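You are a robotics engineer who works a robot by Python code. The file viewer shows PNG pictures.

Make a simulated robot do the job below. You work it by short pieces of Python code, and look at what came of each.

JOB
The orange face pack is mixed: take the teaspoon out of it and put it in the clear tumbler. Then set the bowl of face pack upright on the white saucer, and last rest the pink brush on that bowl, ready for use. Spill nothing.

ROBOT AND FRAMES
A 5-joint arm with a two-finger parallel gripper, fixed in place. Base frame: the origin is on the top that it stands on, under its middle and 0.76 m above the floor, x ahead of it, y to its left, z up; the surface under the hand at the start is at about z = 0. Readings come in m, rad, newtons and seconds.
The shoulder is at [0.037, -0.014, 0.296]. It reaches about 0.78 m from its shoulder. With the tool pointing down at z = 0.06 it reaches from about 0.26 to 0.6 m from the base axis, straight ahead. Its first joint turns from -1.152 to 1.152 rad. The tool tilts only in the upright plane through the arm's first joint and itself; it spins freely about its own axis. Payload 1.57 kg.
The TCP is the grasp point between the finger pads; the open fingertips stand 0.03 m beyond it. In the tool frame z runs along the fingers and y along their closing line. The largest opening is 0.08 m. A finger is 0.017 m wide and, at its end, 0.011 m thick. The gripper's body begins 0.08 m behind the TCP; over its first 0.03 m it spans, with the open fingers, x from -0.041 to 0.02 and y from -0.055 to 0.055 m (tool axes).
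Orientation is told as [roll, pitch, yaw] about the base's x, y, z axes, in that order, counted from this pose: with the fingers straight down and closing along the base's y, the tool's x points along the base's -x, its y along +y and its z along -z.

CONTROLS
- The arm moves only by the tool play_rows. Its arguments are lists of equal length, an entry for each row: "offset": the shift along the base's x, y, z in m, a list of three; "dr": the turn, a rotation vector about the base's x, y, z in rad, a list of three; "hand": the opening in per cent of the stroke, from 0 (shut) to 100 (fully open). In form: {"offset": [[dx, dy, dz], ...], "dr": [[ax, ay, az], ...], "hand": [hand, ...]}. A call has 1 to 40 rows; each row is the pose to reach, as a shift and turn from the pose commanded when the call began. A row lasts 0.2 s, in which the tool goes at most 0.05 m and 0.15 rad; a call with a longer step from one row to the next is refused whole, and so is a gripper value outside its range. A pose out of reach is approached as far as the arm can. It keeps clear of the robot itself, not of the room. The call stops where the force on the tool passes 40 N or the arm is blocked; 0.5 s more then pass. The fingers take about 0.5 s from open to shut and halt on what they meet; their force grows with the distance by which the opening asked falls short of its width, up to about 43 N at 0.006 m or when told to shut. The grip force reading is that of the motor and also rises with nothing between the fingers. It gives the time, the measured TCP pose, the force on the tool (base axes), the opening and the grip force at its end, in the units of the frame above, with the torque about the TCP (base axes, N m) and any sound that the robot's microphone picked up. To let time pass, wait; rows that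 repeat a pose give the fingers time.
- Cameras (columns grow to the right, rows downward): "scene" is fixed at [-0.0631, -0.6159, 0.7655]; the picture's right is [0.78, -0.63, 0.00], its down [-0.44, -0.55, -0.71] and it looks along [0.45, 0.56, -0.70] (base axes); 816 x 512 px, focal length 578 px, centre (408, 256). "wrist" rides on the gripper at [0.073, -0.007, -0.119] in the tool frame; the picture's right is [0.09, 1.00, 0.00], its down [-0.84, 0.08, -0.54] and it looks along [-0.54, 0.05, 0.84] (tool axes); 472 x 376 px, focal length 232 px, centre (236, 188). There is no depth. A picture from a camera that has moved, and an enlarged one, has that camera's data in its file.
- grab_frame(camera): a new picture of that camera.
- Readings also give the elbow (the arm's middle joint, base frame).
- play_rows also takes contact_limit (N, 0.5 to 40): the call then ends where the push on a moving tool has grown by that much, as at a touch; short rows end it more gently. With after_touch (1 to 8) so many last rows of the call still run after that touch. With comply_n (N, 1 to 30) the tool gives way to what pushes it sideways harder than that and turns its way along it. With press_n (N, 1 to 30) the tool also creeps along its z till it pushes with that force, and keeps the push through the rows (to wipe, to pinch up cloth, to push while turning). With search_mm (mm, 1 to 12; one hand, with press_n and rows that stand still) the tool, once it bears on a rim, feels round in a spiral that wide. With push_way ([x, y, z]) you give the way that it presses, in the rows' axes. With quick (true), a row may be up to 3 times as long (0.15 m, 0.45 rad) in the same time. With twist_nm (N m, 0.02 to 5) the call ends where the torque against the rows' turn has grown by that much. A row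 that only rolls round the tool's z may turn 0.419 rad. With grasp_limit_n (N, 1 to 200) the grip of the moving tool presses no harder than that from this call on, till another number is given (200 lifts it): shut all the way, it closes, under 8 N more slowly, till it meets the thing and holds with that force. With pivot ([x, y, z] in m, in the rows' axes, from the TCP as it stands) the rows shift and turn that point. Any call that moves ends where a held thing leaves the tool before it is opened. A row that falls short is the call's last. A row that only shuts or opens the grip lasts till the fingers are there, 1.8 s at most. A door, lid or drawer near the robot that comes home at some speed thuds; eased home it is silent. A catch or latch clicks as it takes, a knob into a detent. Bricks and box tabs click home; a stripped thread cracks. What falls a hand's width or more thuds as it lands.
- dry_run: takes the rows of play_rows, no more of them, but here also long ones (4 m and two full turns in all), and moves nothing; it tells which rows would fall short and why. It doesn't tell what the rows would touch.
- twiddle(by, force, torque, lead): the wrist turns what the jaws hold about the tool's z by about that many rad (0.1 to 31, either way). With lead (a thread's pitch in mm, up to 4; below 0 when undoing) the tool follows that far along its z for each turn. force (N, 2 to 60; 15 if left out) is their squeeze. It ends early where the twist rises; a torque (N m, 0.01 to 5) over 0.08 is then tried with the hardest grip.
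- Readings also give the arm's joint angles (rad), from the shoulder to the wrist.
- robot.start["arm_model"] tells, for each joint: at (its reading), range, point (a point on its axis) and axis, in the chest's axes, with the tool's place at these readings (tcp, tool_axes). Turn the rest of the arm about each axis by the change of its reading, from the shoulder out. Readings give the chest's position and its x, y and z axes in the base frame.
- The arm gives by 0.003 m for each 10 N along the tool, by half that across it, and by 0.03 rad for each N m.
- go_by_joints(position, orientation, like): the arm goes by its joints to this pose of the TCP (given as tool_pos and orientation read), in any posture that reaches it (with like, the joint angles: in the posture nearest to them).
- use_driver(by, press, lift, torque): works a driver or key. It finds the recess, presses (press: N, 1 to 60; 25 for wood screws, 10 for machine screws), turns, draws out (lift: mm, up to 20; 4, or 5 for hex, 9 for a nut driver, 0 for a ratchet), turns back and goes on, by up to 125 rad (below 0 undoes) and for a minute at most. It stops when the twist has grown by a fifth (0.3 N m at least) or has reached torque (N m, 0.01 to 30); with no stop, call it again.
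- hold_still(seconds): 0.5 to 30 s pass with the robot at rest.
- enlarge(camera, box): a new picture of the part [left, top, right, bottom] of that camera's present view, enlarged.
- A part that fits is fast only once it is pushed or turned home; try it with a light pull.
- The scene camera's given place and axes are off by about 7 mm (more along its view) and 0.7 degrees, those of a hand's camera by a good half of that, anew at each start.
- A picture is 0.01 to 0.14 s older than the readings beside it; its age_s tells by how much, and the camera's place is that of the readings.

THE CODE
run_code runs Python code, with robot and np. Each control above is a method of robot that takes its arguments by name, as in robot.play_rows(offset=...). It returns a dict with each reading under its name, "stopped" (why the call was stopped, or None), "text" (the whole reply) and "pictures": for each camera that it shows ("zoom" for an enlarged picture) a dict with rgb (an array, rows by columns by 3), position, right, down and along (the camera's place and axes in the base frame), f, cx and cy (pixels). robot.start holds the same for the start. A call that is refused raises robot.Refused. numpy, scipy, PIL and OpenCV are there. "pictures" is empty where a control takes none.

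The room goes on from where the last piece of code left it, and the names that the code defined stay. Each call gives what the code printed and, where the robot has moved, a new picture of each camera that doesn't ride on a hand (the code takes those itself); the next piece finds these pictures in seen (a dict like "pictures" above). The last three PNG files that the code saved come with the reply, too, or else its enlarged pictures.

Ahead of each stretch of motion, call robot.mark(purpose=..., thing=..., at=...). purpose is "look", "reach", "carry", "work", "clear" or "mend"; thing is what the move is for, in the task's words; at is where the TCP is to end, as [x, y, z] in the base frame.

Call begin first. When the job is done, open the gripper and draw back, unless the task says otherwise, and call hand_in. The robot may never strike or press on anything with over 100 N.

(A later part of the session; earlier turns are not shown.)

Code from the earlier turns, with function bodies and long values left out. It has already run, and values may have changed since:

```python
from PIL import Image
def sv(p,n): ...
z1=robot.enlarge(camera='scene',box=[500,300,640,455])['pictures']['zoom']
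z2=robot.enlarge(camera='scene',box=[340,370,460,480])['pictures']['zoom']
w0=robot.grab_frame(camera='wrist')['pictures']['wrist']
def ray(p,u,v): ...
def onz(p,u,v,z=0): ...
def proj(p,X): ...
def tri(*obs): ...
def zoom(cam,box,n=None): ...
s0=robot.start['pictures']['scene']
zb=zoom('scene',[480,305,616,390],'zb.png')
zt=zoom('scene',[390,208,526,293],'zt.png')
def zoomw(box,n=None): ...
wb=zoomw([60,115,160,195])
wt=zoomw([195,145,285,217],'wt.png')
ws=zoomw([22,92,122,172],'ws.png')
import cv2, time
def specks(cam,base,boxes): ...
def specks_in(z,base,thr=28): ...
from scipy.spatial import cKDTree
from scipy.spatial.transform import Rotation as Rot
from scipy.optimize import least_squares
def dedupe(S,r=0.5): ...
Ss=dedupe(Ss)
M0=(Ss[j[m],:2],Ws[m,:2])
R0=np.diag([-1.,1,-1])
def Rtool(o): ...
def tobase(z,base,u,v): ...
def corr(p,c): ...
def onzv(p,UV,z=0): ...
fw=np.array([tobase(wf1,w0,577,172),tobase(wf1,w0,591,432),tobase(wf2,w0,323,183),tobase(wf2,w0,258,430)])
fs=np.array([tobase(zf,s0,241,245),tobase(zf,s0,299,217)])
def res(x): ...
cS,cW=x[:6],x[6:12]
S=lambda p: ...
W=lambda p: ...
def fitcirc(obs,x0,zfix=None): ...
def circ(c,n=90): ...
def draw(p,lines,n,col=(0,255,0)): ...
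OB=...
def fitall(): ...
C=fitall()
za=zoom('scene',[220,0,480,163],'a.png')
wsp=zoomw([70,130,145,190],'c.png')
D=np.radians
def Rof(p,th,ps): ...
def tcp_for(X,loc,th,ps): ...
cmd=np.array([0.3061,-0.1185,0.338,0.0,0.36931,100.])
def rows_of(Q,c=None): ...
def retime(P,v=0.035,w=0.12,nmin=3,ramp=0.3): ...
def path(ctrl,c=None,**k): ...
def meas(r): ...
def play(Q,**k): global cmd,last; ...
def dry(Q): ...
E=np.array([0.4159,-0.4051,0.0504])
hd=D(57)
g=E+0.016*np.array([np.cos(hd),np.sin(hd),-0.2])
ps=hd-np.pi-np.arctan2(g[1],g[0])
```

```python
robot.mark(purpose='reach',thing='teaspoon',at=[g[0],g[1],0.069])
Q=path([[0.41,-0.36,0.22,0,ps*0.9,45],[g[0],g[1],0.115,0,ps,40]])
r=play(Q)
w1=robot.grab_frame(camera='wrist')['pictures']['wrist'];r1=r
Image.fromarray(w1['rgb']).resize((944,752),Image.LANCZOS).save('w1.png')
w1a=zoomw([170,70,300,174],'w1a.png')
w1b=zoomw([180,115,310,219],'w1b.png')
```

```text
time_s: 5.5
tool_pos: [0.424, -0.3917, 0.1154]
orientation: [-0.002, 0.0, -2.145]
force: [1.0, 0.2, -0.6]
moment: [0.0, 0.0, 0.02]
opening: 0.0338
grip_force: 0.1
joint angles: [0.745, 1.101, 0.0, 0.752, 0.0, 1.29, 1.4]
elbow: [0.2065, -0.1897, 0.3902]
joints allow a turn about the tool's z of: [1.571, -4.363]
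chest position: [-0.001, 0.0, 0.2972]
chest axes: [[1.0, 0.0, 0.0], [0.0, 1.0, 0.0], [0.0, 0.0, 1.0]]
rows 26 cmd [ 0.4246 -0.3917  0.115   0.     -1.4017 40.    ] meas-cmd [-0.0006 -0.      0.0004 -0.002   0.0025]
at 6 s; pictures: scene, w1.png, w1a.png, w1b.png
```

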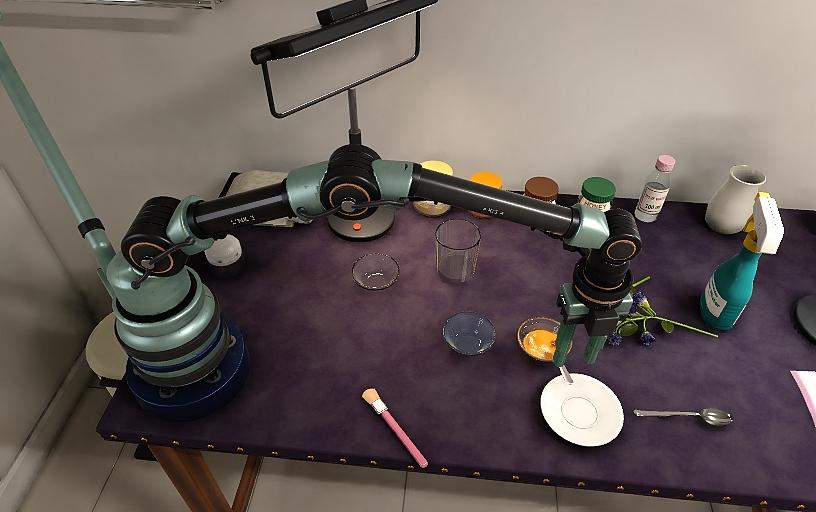

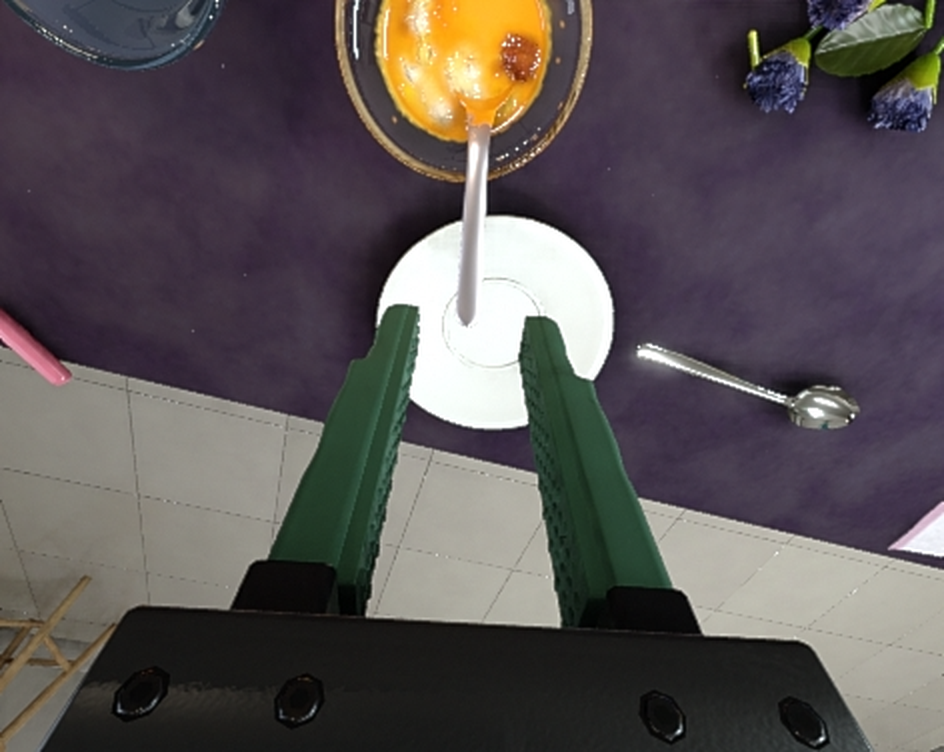

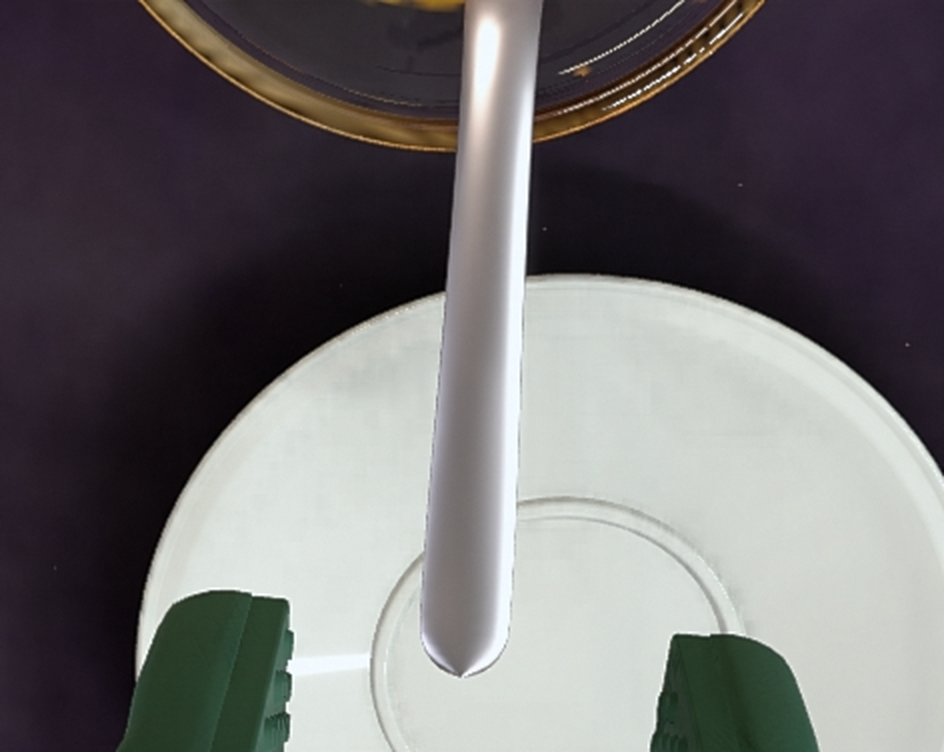

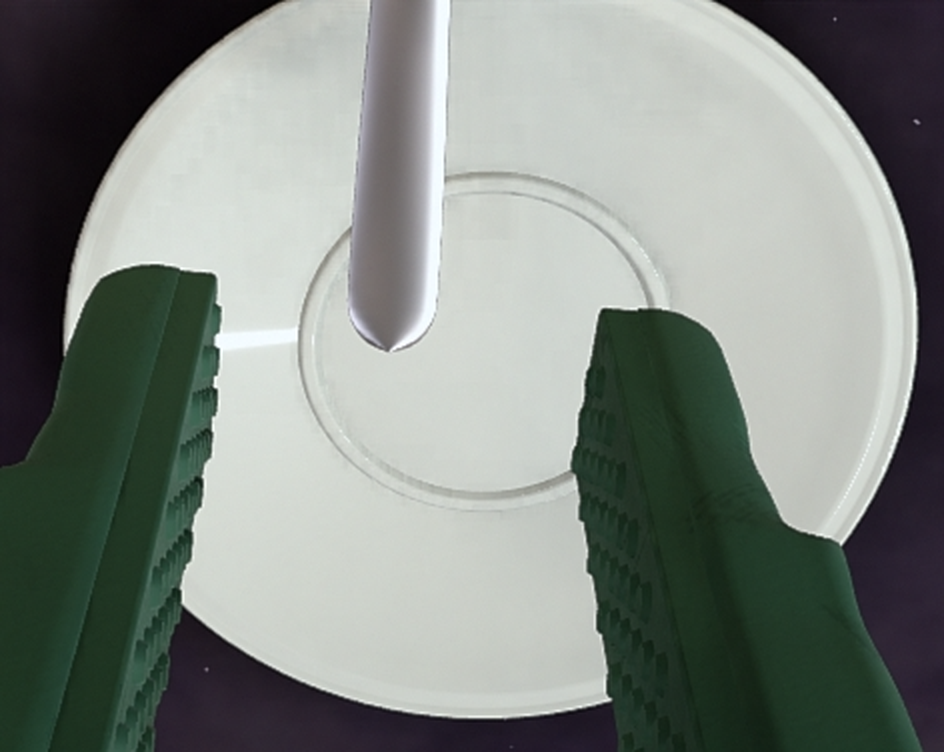

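```python
def match_view(w,boxes=None):
    Wn,_=specks('wrist',w,boxes or [[x,y,x+110,y+88] for x in (0,90,180,270,362) for y in (0,78,156)])
    Wn=dedupe(Wn,0.8)
    A=onzv(W(w),Wn)[:,:2];B=onzv(S(s0),Ss)[:,:2];tr=cKDTree(B)
    best=max(((np.exp(-(tr.query(A+[a,b])[0]/0.0015)**2).sum(),a,b) for a in np.arange(-.008,.0081,.001) for b in np.arange(-.008,.0081,.001)))
    Q=A+best[1:]
    for thr in (0.003,0.002,0.0015):
        d,j=tr.query(Q);m=d<thr
        H,inl=cv2.findHomography(A[m],B[j[m]],cv2.RANSAC,0.0007)
        Q=cv2.perspectiveTransform(A[None],H)[0]
    d,j=tr.query(Q);m=d<0.0006
    print('matched',m.sum(),len(A),best,np.sqrt((d[m]**2).mean()))
    return (Ss[j[m],:2],Wn[m,:2])
M1=match_view(w1)
views=[(w0,M0),(w1,M1)]
zf1=zoom('scene',[515,315,651,400],'zf1.png')
def res(x):
    S_=corr(s0,x[:6]);z0,tz,hw,ho=x[12:16];r=[]
    for i,(w,M) in enumerate(views):
        Wv=corr(corr(w,x[6:12]),x[16+6*i:22+6*i])
        r.append(((onzv(S_,M[0],z0)-onzv(Wv,M[1],z0))[:,:2]/0.0003).ravel())
    F=np.array([[1,-1,1],[-1,-1,1],[1,1,1],[-1,1,1]])*np.array([.0085+hw,.04+ho,.03+tz])
    F=np.array([0.3061,-0.1185,0.338])+F@R0.T
    r.append(((proj(corr(corr(w0,x[6:12]),x[16:22]),F)-fw)/0.5).ravel());r.append(((proj(S_,F[2:])-fs)/0.7).ravel())
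    r.append(x/np.array([.005,.005,.008,.01,.01,.01,.003,.003,.005,.006,.006,.006,.001,.002,.001,.001]+[.0005]*3+[.001]*3+([.0005]*3+[.001]*3)*(len(views)-1)))
    return np.concatenate(r)
def ba():
    global cS,cW,xx
    so=least_squares(res,np.zeros(16+6*len(views)),x_scale=0.001);xx=so.x
    print(xx);print(so.fun[-len(xx)-12:].round(1));print(np.sqrt(np.diag(np.linalg.inv(so.jac.T@so.jac)))[:16])
    cS,cW=xx[:6],xx[6:12]
ba()
OB['saucer'].append((w1b,'W',[(65,300),(100,172),(180,69),(280,3),(720,2),(830,93),(895,205),(918,330),(893,465),(560,713),(470,719),(350,701),(230,645)]))
OB['well'].append((w1b,'W',[(299,345),(325,255),(490,172),(590,200),(650,265),(560,490),(480,505),(390,480),(325,425)]))
OB['bowl'].append((w1a,'W',[(140,2),(220,75),(320,129),(440,153),(560,138),(670,88),(760,5)]))
C=fitall()
print('end',tri((S(zb),544,479),(W(wb),111,243),(W(w1a),461,677)))
for z in (0.048,0.051): print([onz(W(w1a),*uv,z) for uv in [(461,677),(422,620),(512,626)]])
print([onz(W(w1a),*uv,0.036) for uv in [(456,150),(532,155)]])
```

```text
matched 65 92 (np.float64(60.72631136086037), np.float64(0.002), np.float64(0.0)) 9.181781727599271e-05
[-0.0003 -0.0089 -0.0065 -0.008   0.0039  0.0027 -0.     -0.0039  0.0081
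  0.0017  0.0022 -0.0033  0.0002  0.     -0.0003  0.0006 -0.0002 -0.0004
  0.0003 -0.0004  0.0009 -0.0001  0.0002  0.0003 -0.0002  0.0005 -0.0008
  0.0001]
[-0.1  0.1 -0.1  0.2 -0.3 -0.2 -0.3 -0.2 -0.2 -0.4 -0.2 -0.1 -0.1 -1.8
 -0.8 -0.8  0.4  0.3 -0.  -1.3  1.6  0.3  0.4 -0.6  0.2  0.  -0.3  0.6
 -0.4 -0.8  0.5 -0.4  0.9 -0.1  0.4  0.6 -0.4  0.5 -0.8  0.1]
[0.0014 0.0007 0.0018 0.0003 0.0018 0.0017 0.0005 0.0007 0.0009 0.0008
 0.0015 0.0022 0.0009 0.0012 0.0002 0.0003]
bowl [ 0.4591 -0.3181  0.0335  0.043 ] 0.00041
liq [ 0.4592 -0.3183  0.0161  0.0301] 0.00049
saucer [ 0.4167 -0.4311  0.0168  0.0599] 0.0006
well [ 0.4165 -0.4307  0.0048  0.0268] 0.00037
tum [ 0.4719 -0.0952  0.0919  0.0401] 0.00043
tumb [ 0.471  -0.0958  0.0124  0.0327] 0.00073
end (array([ 0.415 , -0.4046,  0.0501]), [0.0013, 0.0013, 0.0002])
[array([ 0.4146, -0.4053,  0.048 ]), array([ 0.414 , -0.3968,  0.048 ]), array([ 0.4229, -0.4022,  0.048 ])]
[array([ 0.4153, -0.404 ,  0.051 ]), array([ 0.4148, -0.3956,  0.051 ]), array([ 0.4235, -0.401 ,  0.051 ])]
[array([ 0.4401, -0.3555,  0.036 ]), array([ 0.447 , -0.3596,  0.036 ])]
at 6 s; pictures: zf1.png
```

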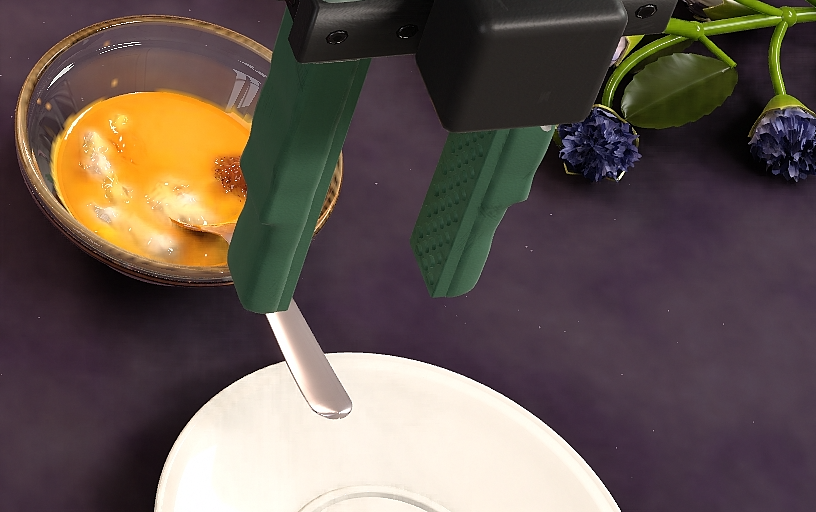

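```python
hd=D(59);g=np.array([0.4229,-0.3919,0.070]);ps=hd-np.pi-np.arctan2(g[1],g[0])
robot.mark(purpose='reach',thing='teaspoon',at=g.tolist())
Q=path([[g[0],g[1],0.095,0,ps,36],[*g,0,ps,30]],v=0.018)
Q=np.vstack([Q,[[*g,0,ps,0]]])
r=play(Q,grasp_limit_n=20)
a=zoom('scene',[505,315,641,400],'a.png')
b=zoomw([120,0,355,187],'b.png')
```

```text
time_s: 7.9
tool_pos: [0.4234, -0.3922, 0.0699]
orientation: [-0.001, -0.001, -2.116]
force: [0.3, -0.2, 0.1]
moment: [0.02, 0.0, 0.01]
opening: 0.0096
grip_force: 25.6
joint angles: [0.747, 1.178, 0.0, 0.766, 0.0, 1.201, 1.367]
elbow: [0.2098, -0.1944, 0.3739]
joints allow a turn about the tool's z of: [1.571, -4.363]
chest position: [-0.001, 0.0, 0.2972]
chest axes: [[1.0, 0.0, 0.0], [0.0, 1.0, 0.0], [0.0, 0.0, 1.0]]
rows 5 cmd [ 0.4229 -0.3919  0.07    0.     -1.3645  0.    ] meas-cmd [ 0.0005 -0.0003 -0.0001 -0.0008 -0.0044]
at 8 s; pictures: scene, a.png, b.png
```

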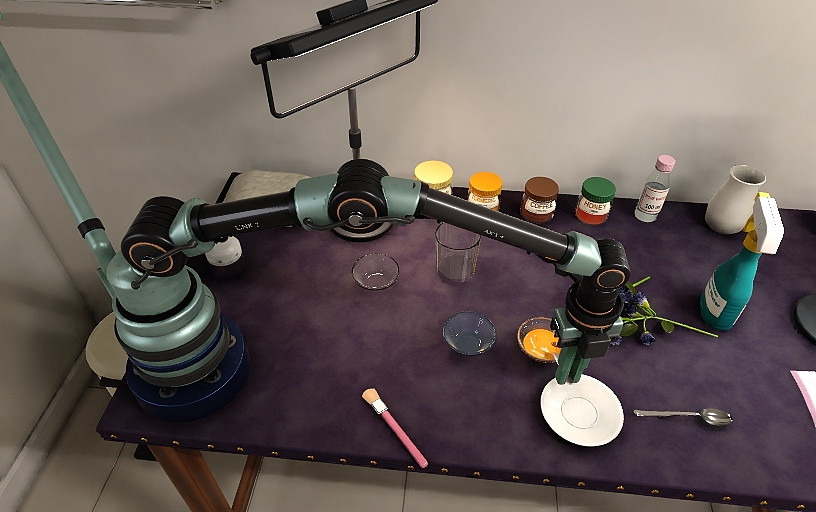

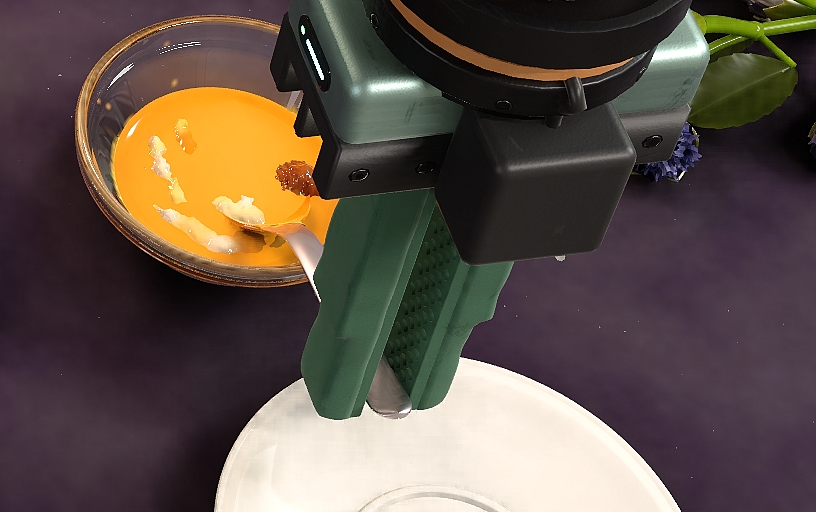

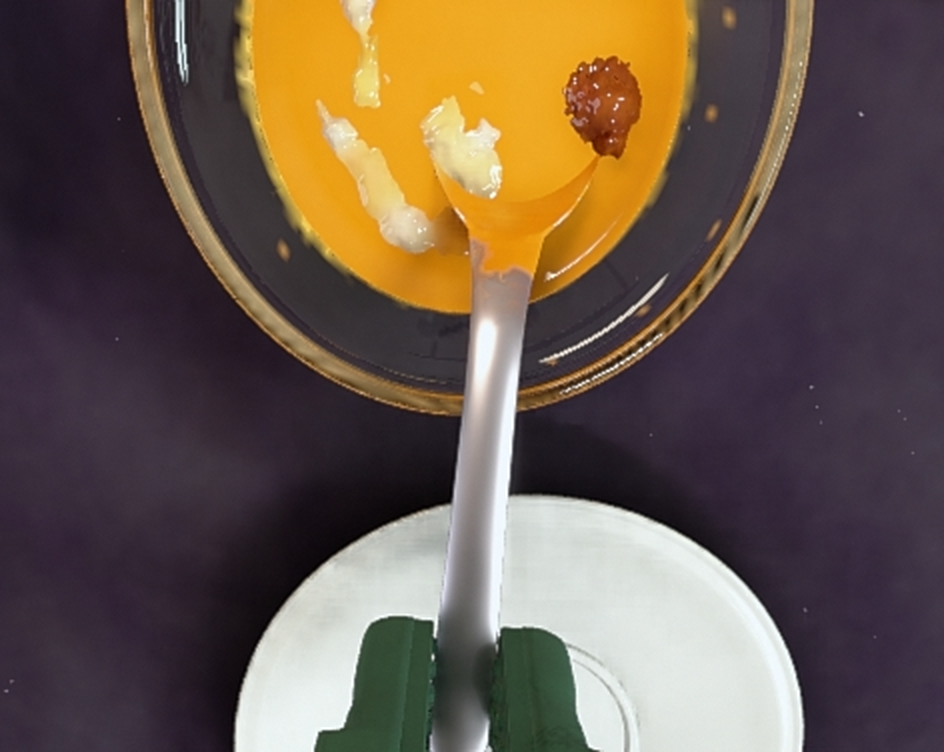

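```python
from scipy.interpolate import BSpline
def ptpath(loc,ctrl,**k):
    loc=np.array(loc,float)
    c0=np.r_[cmd[:3]+Rof(cmd[:3],cmd[3],cmd[4])@loc,cmd[3:]]
    K=np.array([c0]+list(ctrl),float);n=len(K);d=min(2,n-1)
    t=np.r_[[0]*d,np.linspace(0,1,n-d+1),[1]*d]
    P=BSpline(t,K,d)(np.linspace(0,1,120))
    for q in P: q[:3]=tcp_for(q[:3],loc,q[3],q[4])
    return retime(P,**k)
def tcp_for(X,loc,th,ps):
    p=np.array(X,float)
    for _ in range(8): p=np.array(X)-Rof(p,th,ps)@np.array(loc)
    return p
Hl=[0.075,0,0.060]
H0=cmd[:3]+Rof(cmd[:3],cmd[3],cmd[4])@Hl;print(H0)
Q=ptpath(Hl,[[H0[0],H0[1],0.032,0,ps,0],[0.459,-0.320,0.062,D(40),0,0]],v=0.014,w=0.10)
dry(Q)
robot.mark(purpose='carry',thing='teaspoon',at=Q[-1,:3].tolist())
r=play(Q)
a=zoom('scene',[500,225,680,375],'a.png')
b=zoomw([140,0,335,155],'b.png')
```

```text
[ 0.4615 -0.3276  0.01  ]
every row is in reach
time_s: 13.4
tool_pos: [0.4731, -0.3301, 0.1564]
orientation: [0.0, -0.696, -0.609]
force: [-0.1, 0.3, -0.7]
moment: [0.01, -0.04, -0.05]
opening: 0.0095
grip_force: 25.2
joint angles: [0.609, 0.56, 0.0, 1.73, 0.0, 0.157, 0.0]
elbow: [0.161, -0.1119, 0.502]
joints allow a turn about the tool's z of: [2.967, -2.967]
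chest position: [-0.001, 0.0, 0.2972]
chest axes: [[1.0, 0.0, 0.0], [0.0, 1.0, 0.0], [0.0, 0.0, 1.0]]
rows 24 cmd [ 0.4745 -0.3308  0.1562  0.6981  0.      0.    ] meas-cmd [-0.0014  0.0007  0.0002 -0.0021  0.0002]
at 14 s; pictures: scene, a.png, b.png
```

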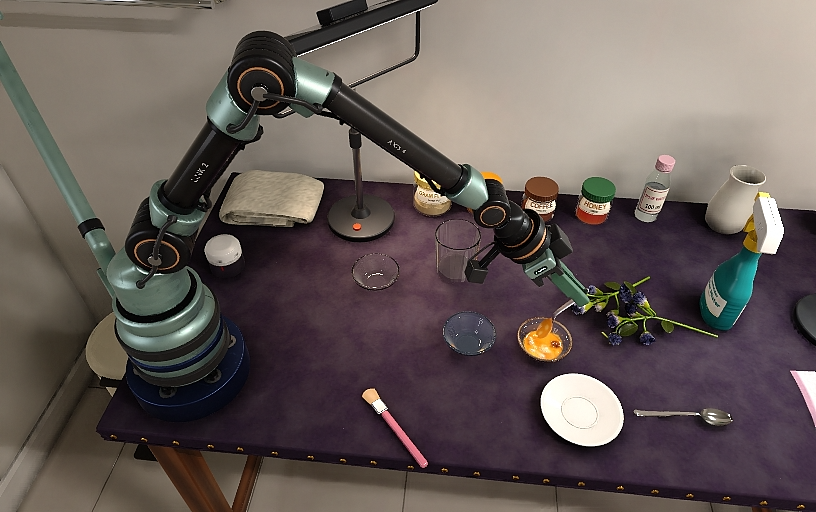

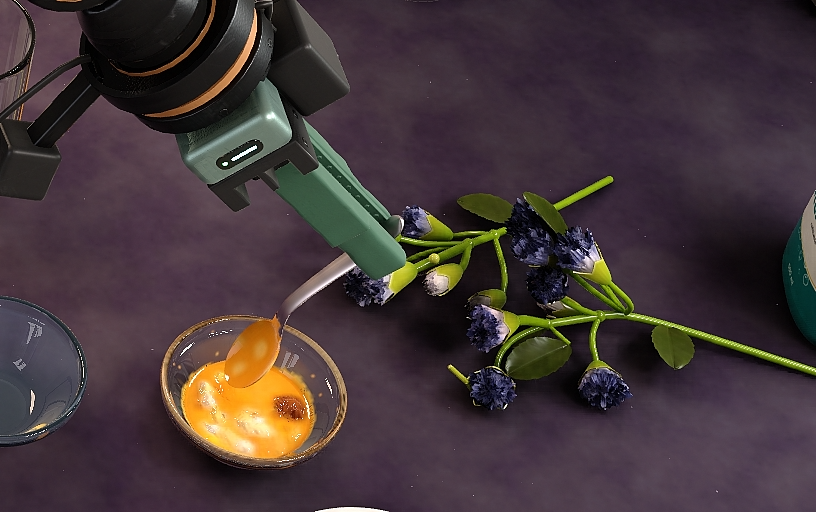

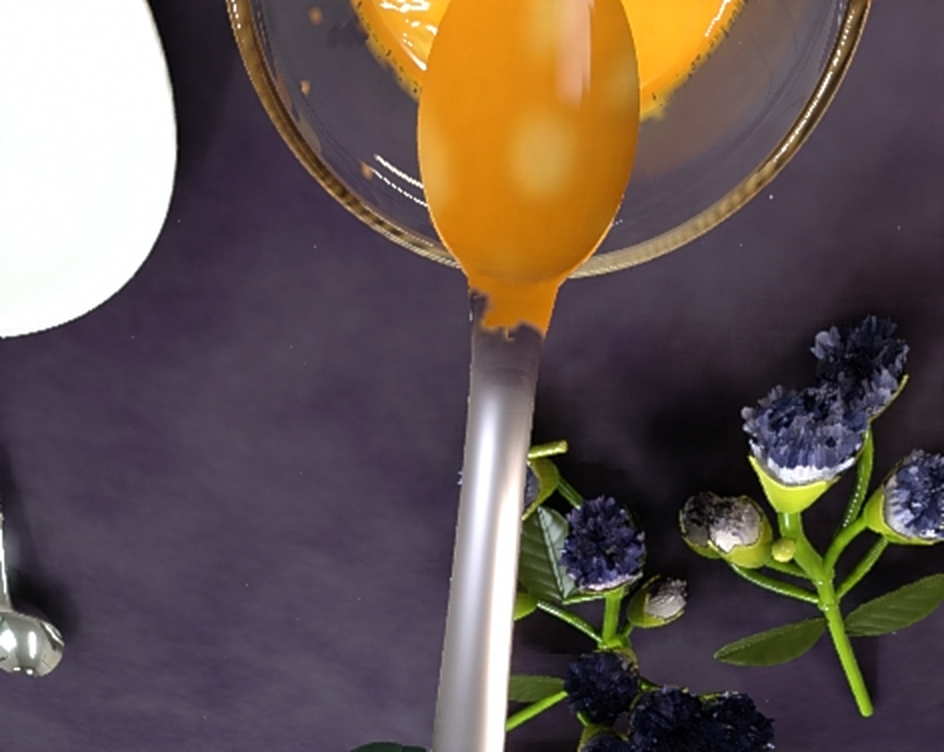

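```python
def intool(p,u,v,y=0,c=None):
    c=cmd if c is None else c
    R=Rof(c[:3],c[3],c[4]);o,d=ray(p,u,v);o=R.T@(o-c[:3]);d=R.T@d
    return o+d*(y-o[1])/d[1]
for n,uv in dict(tip=(231,386),neck=(280,320),bend=(293,301),mid=(345,262),end=(400,220)).items(): print(n,intool(S(a),*uv))
w2=robot.grab_frame(camera='wrist')['pictures']['wrist']
M2=match_view(w2,[[x,y,x+110,y+88] for x in (0,90,180,270,362) for y in (0,78)]);views.append((w2,M2));ba();C=fitall()
a=zoom('scene',[490,285,626,370],'a.png')
```

```text
tip [0.1004 0.     0.0706]
neck [0.0589 0.     0.0438]
bend [0.0478 0.     0.036 ]
mid [0.0177 0.     0.0287]
end [-0.0132  0.      0.0208]
matched 45 67 (np.float64(40.13597913399526), np.float64(0.0010000000000000009), np.float64(0.0010000000000000009)) 0.0001555410109029417
[-0.0007 -0.0091 -0.0081 -0.008   0.0044  0.0033  0.0004 -0.0035  0.0077
  0.0015  0.0014 -0.0025  0.0002 -0.0005 -0.0003  0.0007 -0.0006 -0.0005
  0.     -0.0002  0.0012 -0.0003  0.0001  0.0003  0.0001  0.0005 -0.0006
 -0.0001  0.0005  0.     -0.0001 -0.0003 -0.0005  0.0003]
[-0.1  0.1 -0.1  0.2 -0.3 -0.3 -0.3 -0.3 -0.3 -0.4 -0.3 -0.1 -0.1 -1.8
 -1.  -0.8  0.4  0.3  0.1 -1.2  1.5  0.3  0.2 -0.4  0.2 -0.3 -0.3  0.7
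 -1.1 -0.9  0.1 -0.2  1.2 -0.3  0.2  0.7  0.2  0.5 -0.6 -0.1  1.   0.1
 -0.1 -0.3 -0.5  0.3]
[0.0009 0.0006 0.0012 0.0003 0.0011 0.001  0.0004 0.0006 0.0006 0.0007
 0.0011 0.0011 0.0007 0.0009 0.0002 0.0003]
bowl [ 0.4594 -0.3185  0.0333  0.0431] 0.00039
liq [ 0.4597 -0.3186  0.0157  0.0301] 0.00047
saucer [ 0.4168 -0.4316  0.0166  0.06  ] 0.00057
well [ 0.4165 -0.4312  0.0046  0.0269] 0.00033
tum [ 0.4727 -0.095   0.0916  0.0402] 0.00043
tumb [ 0.4717 -0.0956  0.0119  0.0327] 0.00073
at 14 s; pictures: a.png
```

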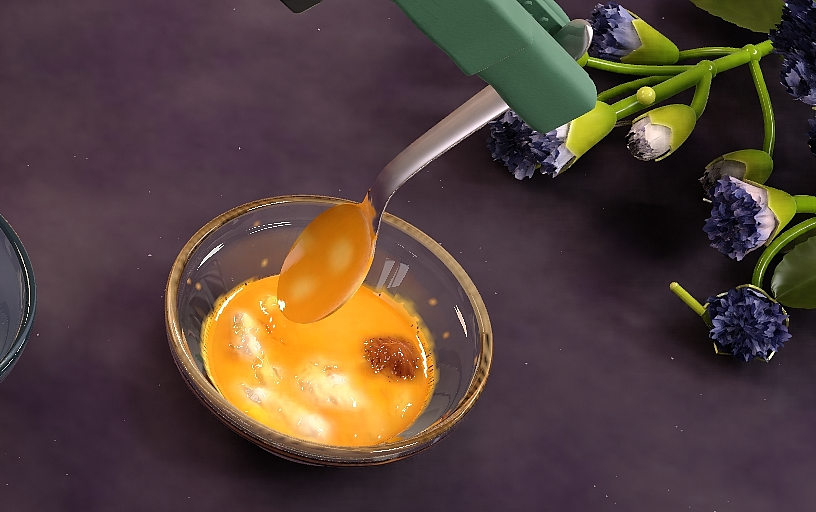

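```python
print(intool(S(a),291,321),intool(S(a),291,321,y=-0.002))
o,d=ray(W(b),529,130);R=Rof(cmd[:3],cmd[3],cmd[4]);o=R.T@(o-cmd[:3]);d=R.T@d;print('head',o+d*(0.057-o[2])/d[2])
Tl=[0.099,0,0.069]
tc=np.array([0.4722,-0.0953]);er=tc/np.linalg.norm(tc)
p0=cmd[:3]+R@Tl;print(p0)
Q=ptpath(Tl,[[p0[0],p0[1]+0.015,0.125,D(40),0,0],[*(tc-0.010*er+[0,-0.03]),0.15,D(38),0,0],[*(tc-0.012*er),0.115,D(37),0,0],[*(tc-0.024*er),0.020,D(35),0,0]],v=0.026)
print(np.array([q[:3]+Rof(q[:3],q[3],q[4])@Tl for q in Q])-np.r_[tc,0])
dry(Q)
robot.mark(purpose='carry',thing='teaspoon',at=tcp_for([*(tc-0.024*er),0.013],Tl,D(35),0).tolist())
r=play(Q)
a=zoom('scene',[380,190,540,290],'a.png')
b=zoomw([120,0,355,187],'b.png')
```

```text
[0.1002 0.     0.0722] [ 0.0991 -0.002   0.0695]
head [ 0.0796 -0.0003  0.057 ]
[ 0.4487 -0.3128  0.0397]
[[-0.0235 -0.2174  0.0402]
 [-0.0235 -0.2168  0.0433]
 [-0.0235 -0.2151  0.051 ]
 [-0.0234 -0.2112  0.0642]
 [-0.023  -0.2035  0.0817]
 [-0.0222 -0.1904  0.1005]
 [-0.021  -0.1722  0.1167]
 [-0.0194 -0.151   0.1281]
 [-0.0177 -0.1281  0.1352]
 [-0.0158 -0.1047  0.1389]
 [-0.0141 -0.0812  0.1415]
 [-0.0125 -0.0577  0.1427]
 [-0.0111 -0.0343  0.1414]
 [-0.0108 -0.0128  0.1325]
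 [-0.0129 -0.0036  0.1101]
 [-0.0156  0.0005  0.086 ]
 [-0.0182  0.0027  0.0633]
 [-0.0205  0.0039  0.0445]
 [-0.0221  0.0044  0.0312]
 [-0.0231  0.0047  0.0235]
 [-0.0235  0.0047  0.0204]
 [-0.0235  0.0047  0.02  ]]
every row is in reach
time_s: 18.1
tool_pos: [0.4894, -0.0991, 0.1332]
orientation: [-0.001, -0.612, -0.198]
force: [-0.9, -0.1, -0.4]
moment: [0.01, -0.03, 0.0]
opening: 0.0095
grip_force: 25.0
joint angles: [0.201, 0.4, 0.0, 2.039, 0.0, 0.091, 0.0]
elbow: [0.1581, -0.0306, 0.5246]
joints allow a turn about the tool's z of: [2.967, -2.967]
chest position: [-0.001, 0.0, 0.2972]
chest axes: [[1.0, 0.0, 0.0], [0.0, 1.0, 0.0], [0.0, 0.0, 1.0]]
rows 22 cmd [ 0.4894 -0.0988  0.1333  0.6109  0.      0.    ] meas-cmd [ 0.     -0.0003 -0.0001  0.0011  0.0015]
at 19 s; pictures: scene, a.png, b.png
```

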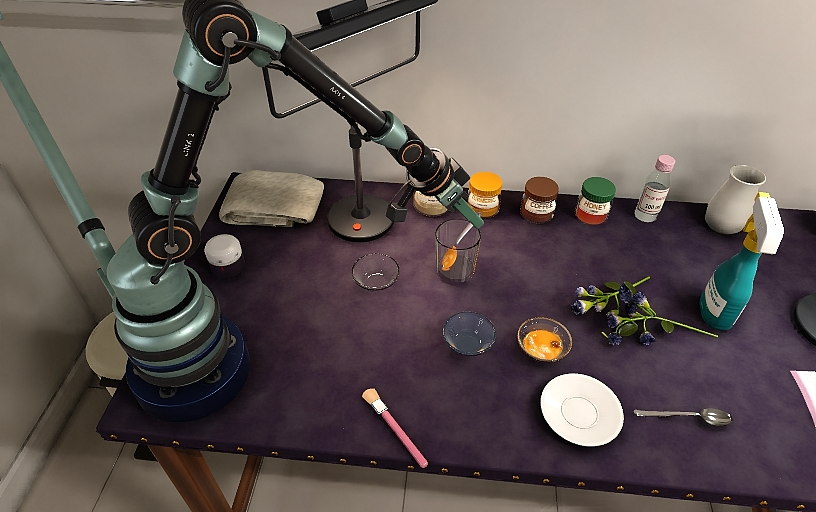

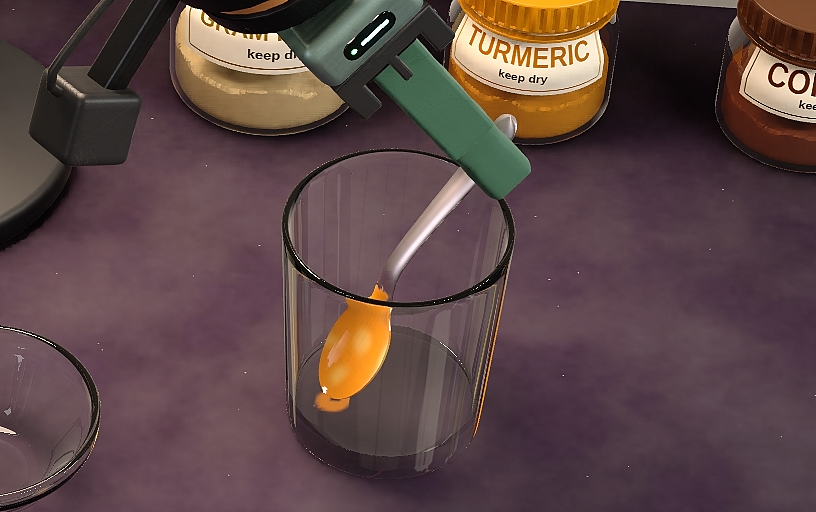

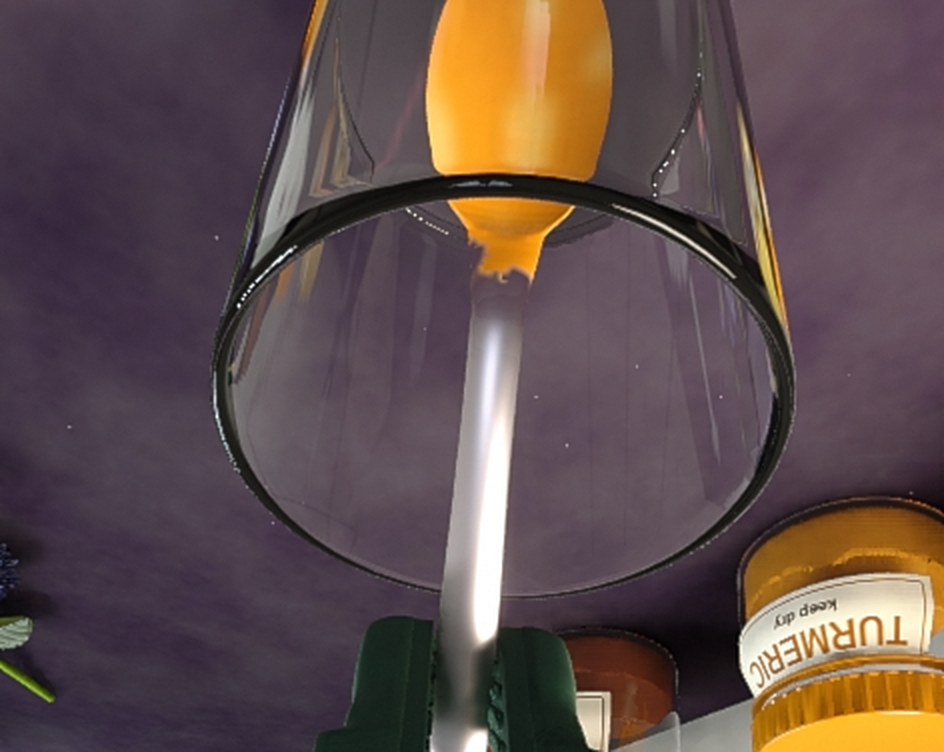

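```python
print(onz(S(a),333,402,0.012), intool(S(a),331,398))
c=cmd.copy();Q=np.array([c+[0,0,-dz,0,0,0] for dz in (0.0025,0.0045,0.006,0.007,0.008)])
r=play(Q,contact_limit=2.5)
a=zoom('scene',[380,190,540,290],'a.png')
```

```text
[ 0.4532 -0.0886  0.012 ] [0.0991 0.     0.0713]
time_s: 21.9
tool_pos: [0.4886, -0.0989, 0.1247]
orientation: [0.002, -0.611, -0.2]
force: [0.1, 0.2, -0.4]
moment: [0.01, -0.03, 0.0]
opening: 0.0095
grip_force: 25.5
joint angles: [0.199, 0.422, 0.0, 2.04, 0.0, 0.068, 0.0]
elbow: [0.1645, -0.032, 0.5191]
joints allow a turn about the tool's z of: [2.967, -2.967]
chest position: [-0.001, 0.0, 0.2972]
chest axes: [[1.0, 0.0, 0.0], [0.0, 1.0, 0.0], [0.0, 0.0, 1.0]]
rows 5 cmd [ 0.4894 -0.0988  0.1253  0.6109  0.      0.    ] meas-cmd [-0.0008 -0.0001 -0.0006  0.0001 -0.0002]
at 22 s; pictures: scene, a.png
```

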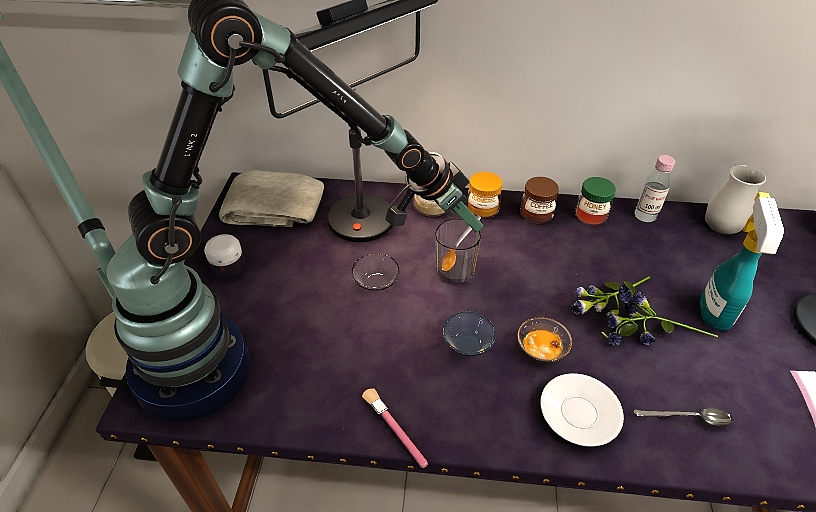

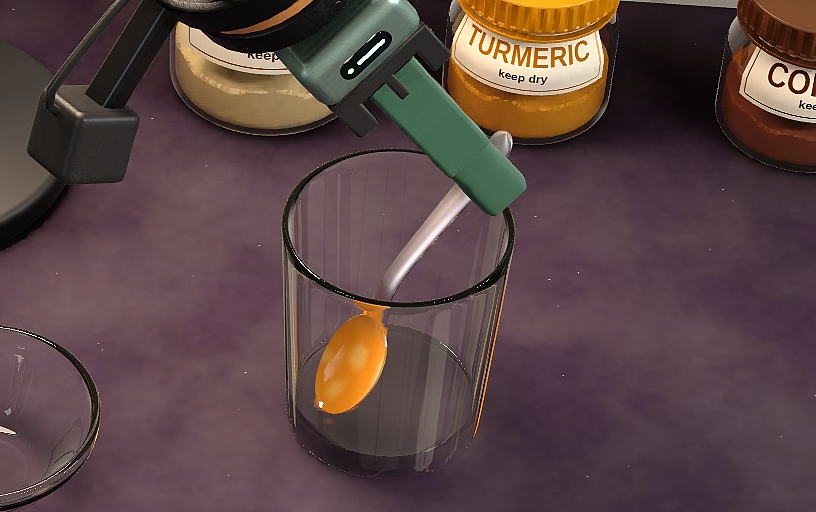

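```python
bc=C['bowl'][:2].copy()
for u in [(316,104),(324,143),(492,182),(506,214),(250,160),(259,166)]:
    for v in [(563,506),(666,519),(516,431),(496,344),(537,304),(722,556)]:
        X,e=tri((S(zb),*u),(corr(W(wsp),xx[16:22]),*v))
        if e[0]<0.0007: print(u,v,X,e,'r',np.linalg.norm(X[:2]-bc).round(4))
a=zoom('scene',[438,295,578,382],'a.png')
a2=zoom('scene',[510,315,580,367]);sv(a2,'b.png')
draw(S(a2),[circ([*bc,z,r_]) for z,r_ in [(0.0333,0.043),(0.0157,0.0325),(0,0.019)]],'c.png')
```

```text
(492, 182) (722, 556) [ 0.4926 -0.3283  0.0245] [0.0003, 0.0003] r 0.0346
(506, 214) (563, 506) [ 0.4753 -0.3438  0.0413] [0.0005, 0.0005] r 0.0299
(506, 214) (666, 519) [ 0.4876 -0.3372  0.0232] [0.0002, 0.0002] r 0.0339
at 22 s; pictures: a.png, b.png, c.png
```

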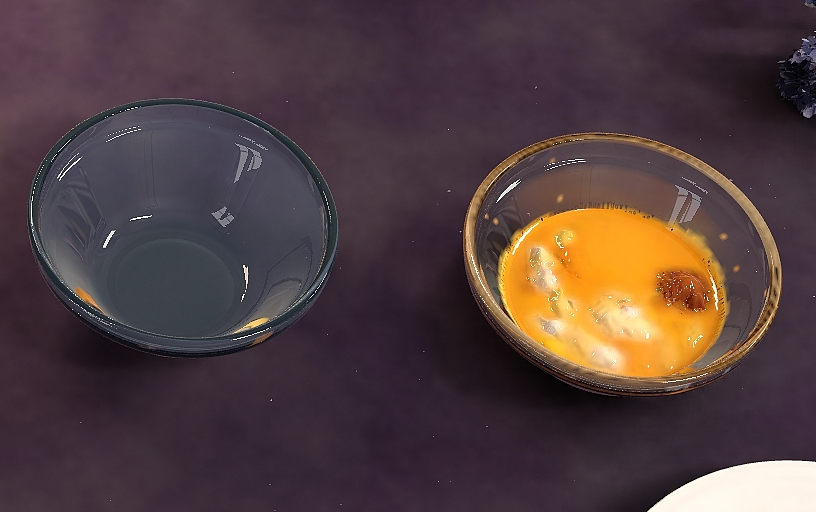

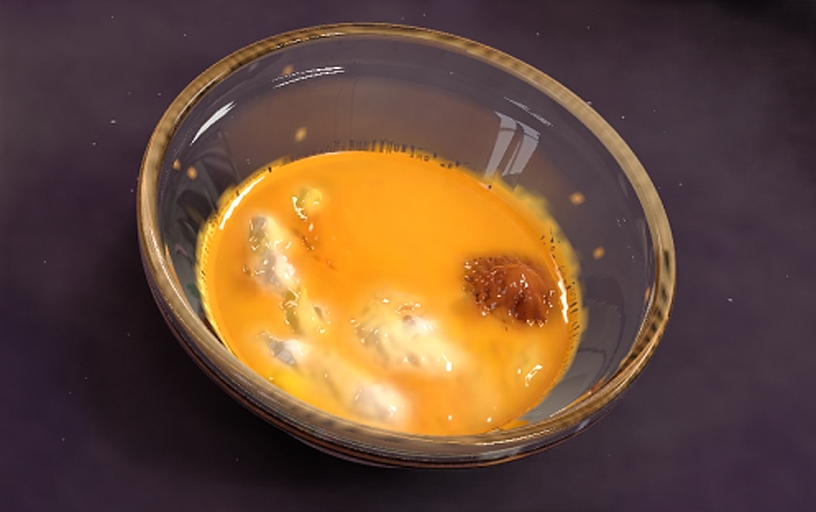

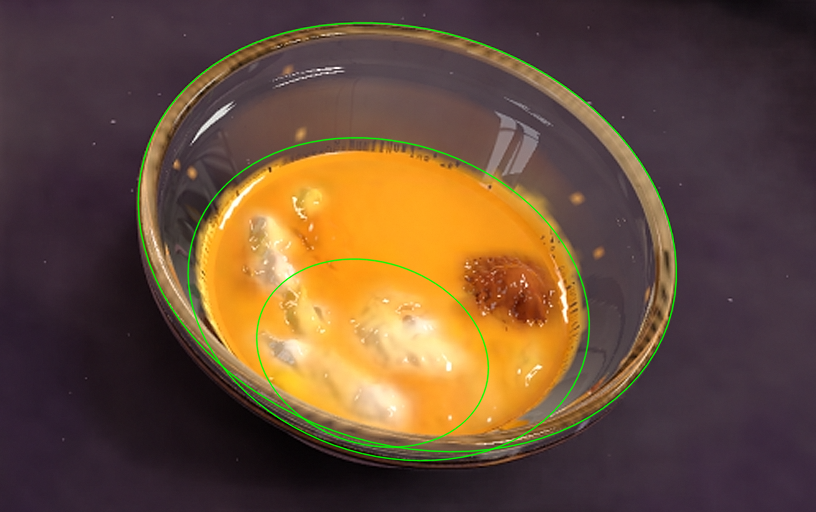

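```python
print(fitcirc([(S(a),[(28,215),(50,153),(100,113),(170,98),(250,116),(315,172),(339,235),(320,292),(260,340),(70,290)])],[0.375,-0.23,0.034,0.04],zfix=0.0335))
Fl=[0,0,0.03]
eb=bc/np.linalg.norm(bc);th=D(28);psb=D(-90)
Gb=np.r_[bc-0.0352*eb,0.022];tz=np.r_[np.sin(th)*eb,-np.cos(th)]
c=cmd.copy();R=Rof(c[:3],c[3],c[4]);f0=c[:3]+R@Fl
robot.mark(purpose='clear',thing='teaspoon',at=c[:3].tolist())
r=play(np.array([[*c[:5],28]]))
a=zoom('scene',[380,190,540,290],'a.png')
```

```text
(array([ 0.3748, -0.2339,  0.034 ,  0.0426]), 0.0009202094477652822)
time_s: 22.4
tool_pos: [0.4886, -0.0989, 0.1247]
orientation: [0.0, -0.613, -0.2]
force: [-0.2, 0.3, -0.3]
mean force: [-0.17, 0.09, -0.08]
moment: [-0.06, -0.03, -0.02]
opening: 0.0222
grip_force: 0.0
joint angles: [0.199, 0.422, 0.0, 2.04, 0.0, 0.068, 0.0]
elbow: [0.1645, -0.032, 0.5191]
joints allow a turn about the tool's z of: [2.967, -2.967]
chest position: [-0.001, 0.0, 0.2972]
chest axes: [[1.0, 0.0, 0.0], [0.0, 1.0, 0.0], [0.0, 0.0, 1.0]]
rows 1 cmd [ 0.4894 -0.0988  0.1253  0.6109  0.     28.    ] meas-cmd [-0.0008 -0.0001 -0.0006  0.0021 -0.0002]
at 23 s; pictures: scene, a.png
```

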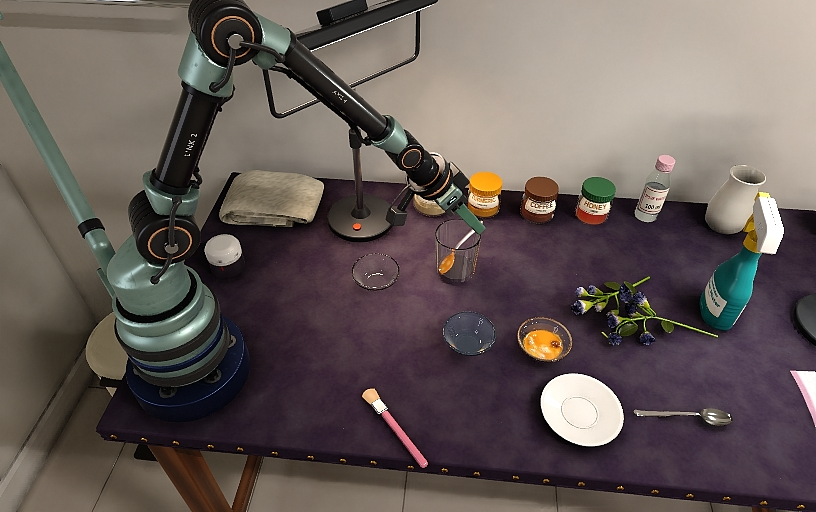

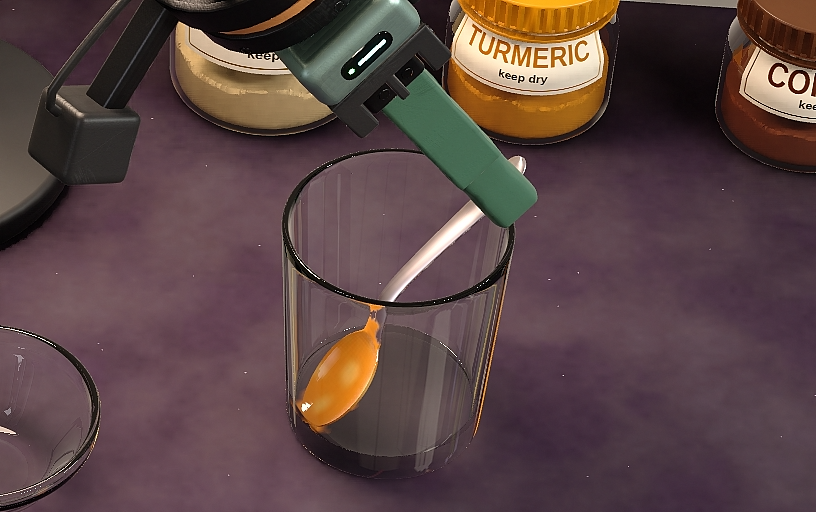

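```python
Q=ptpath(Fl,[[*(f0-0.05*R[:,2]),D(35),0,28],[0.43,-0.21,0.135,D(30),D(-55),26],[*(Gb-0.075*tz),th,psb,24],[*(Gb-0.034*tz),th,psb,24]],v=0.03,w=0.13)
print(np.array([np.r_[q[:3]+Rof(q[:3],q[3],q[4])@Fl,np.degrees(q[3:5])] for q in Q])[::2])
dry(Q)
robot.mark(purpose='reach',thing='bowl of face pack',at=tcp_for(Gb,Fl,th,psb).tolist())
r=play(Q)
w3=robot.grab_frame(camera='wrist')['pictures']['wrist']
a=zoom('scene',[438,280,598,380],'a.png')
w3a=zoomw([130,85,330,244],'b.png')
Image.fromarray(w3['rgb']).resize((944,752),Image.LANCZOS).save('c.png')
```

```text
[[  0.5059  -0.1021   0.1012  34.9997  -0.0037]
 [  0.4987  -0.1018   0.111   34.9539  -0.5074]
 [  0.4786  -0.1126   0.131   34.3506  -7.1437]
 [  0.4629  -0.1347   0.1381  33.3236 -18.4405]
 [  0.4516  -0.1592   0.1379  32.2412 -30.3651]
 [  0.4412  -0.1836   0.1348  31.2041 -42.2769]
 [  0.431   -0.2078   0.1289  30.244  -54.1982]
 [  0.421   -0.2317   0.1191  29.3903 -66.1575]
 [  0.4117  -0.2555   0.103   28.6799 -78.1023]
 [  0.4099  -0.2786   0.0762  28.1268 -87.7803]
 [  0.4159  -0.2882   0.0554  28.0023 -89.9591]
 [  0.4174  -0.2893   0.052   28.     -90.    ]]
every row is in reach
time_s: 28.5
tool_pos: [0.4047, -0.2816, 0.0797]
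orientation: [0.485, -0.001, -2.173]
force: [0.4, 0.4, -0.2]
moment: [0.01, -0.02, 0.01]
opening: 0.0194
grip_force: 0.0
joint angles: [0.607, 0.564, 0.0, 1.957, 0.0, 0.136, 1.566]
elbow: [0.1629, -0.1132, 0.5024]
joints allow a turn about the tool's z of: [1.396, -4.538]
chest position: [-0.001, 0.0, 0.2972]
chest axes: [[1.0, 0.0, 0.0], [0.0, 1.0, 0.0], [0.0, 0.0, 1.0]]
rows 23 cmd [ 0.4058 -0.2813  0.0785  0.4887 -1.5708 24.    ] meas-cmd [-0.0011 -0.0003  0.0012 -0.0037  0.0055]
at 28 s; pictures: scene, a.png, b.png, c.png
```

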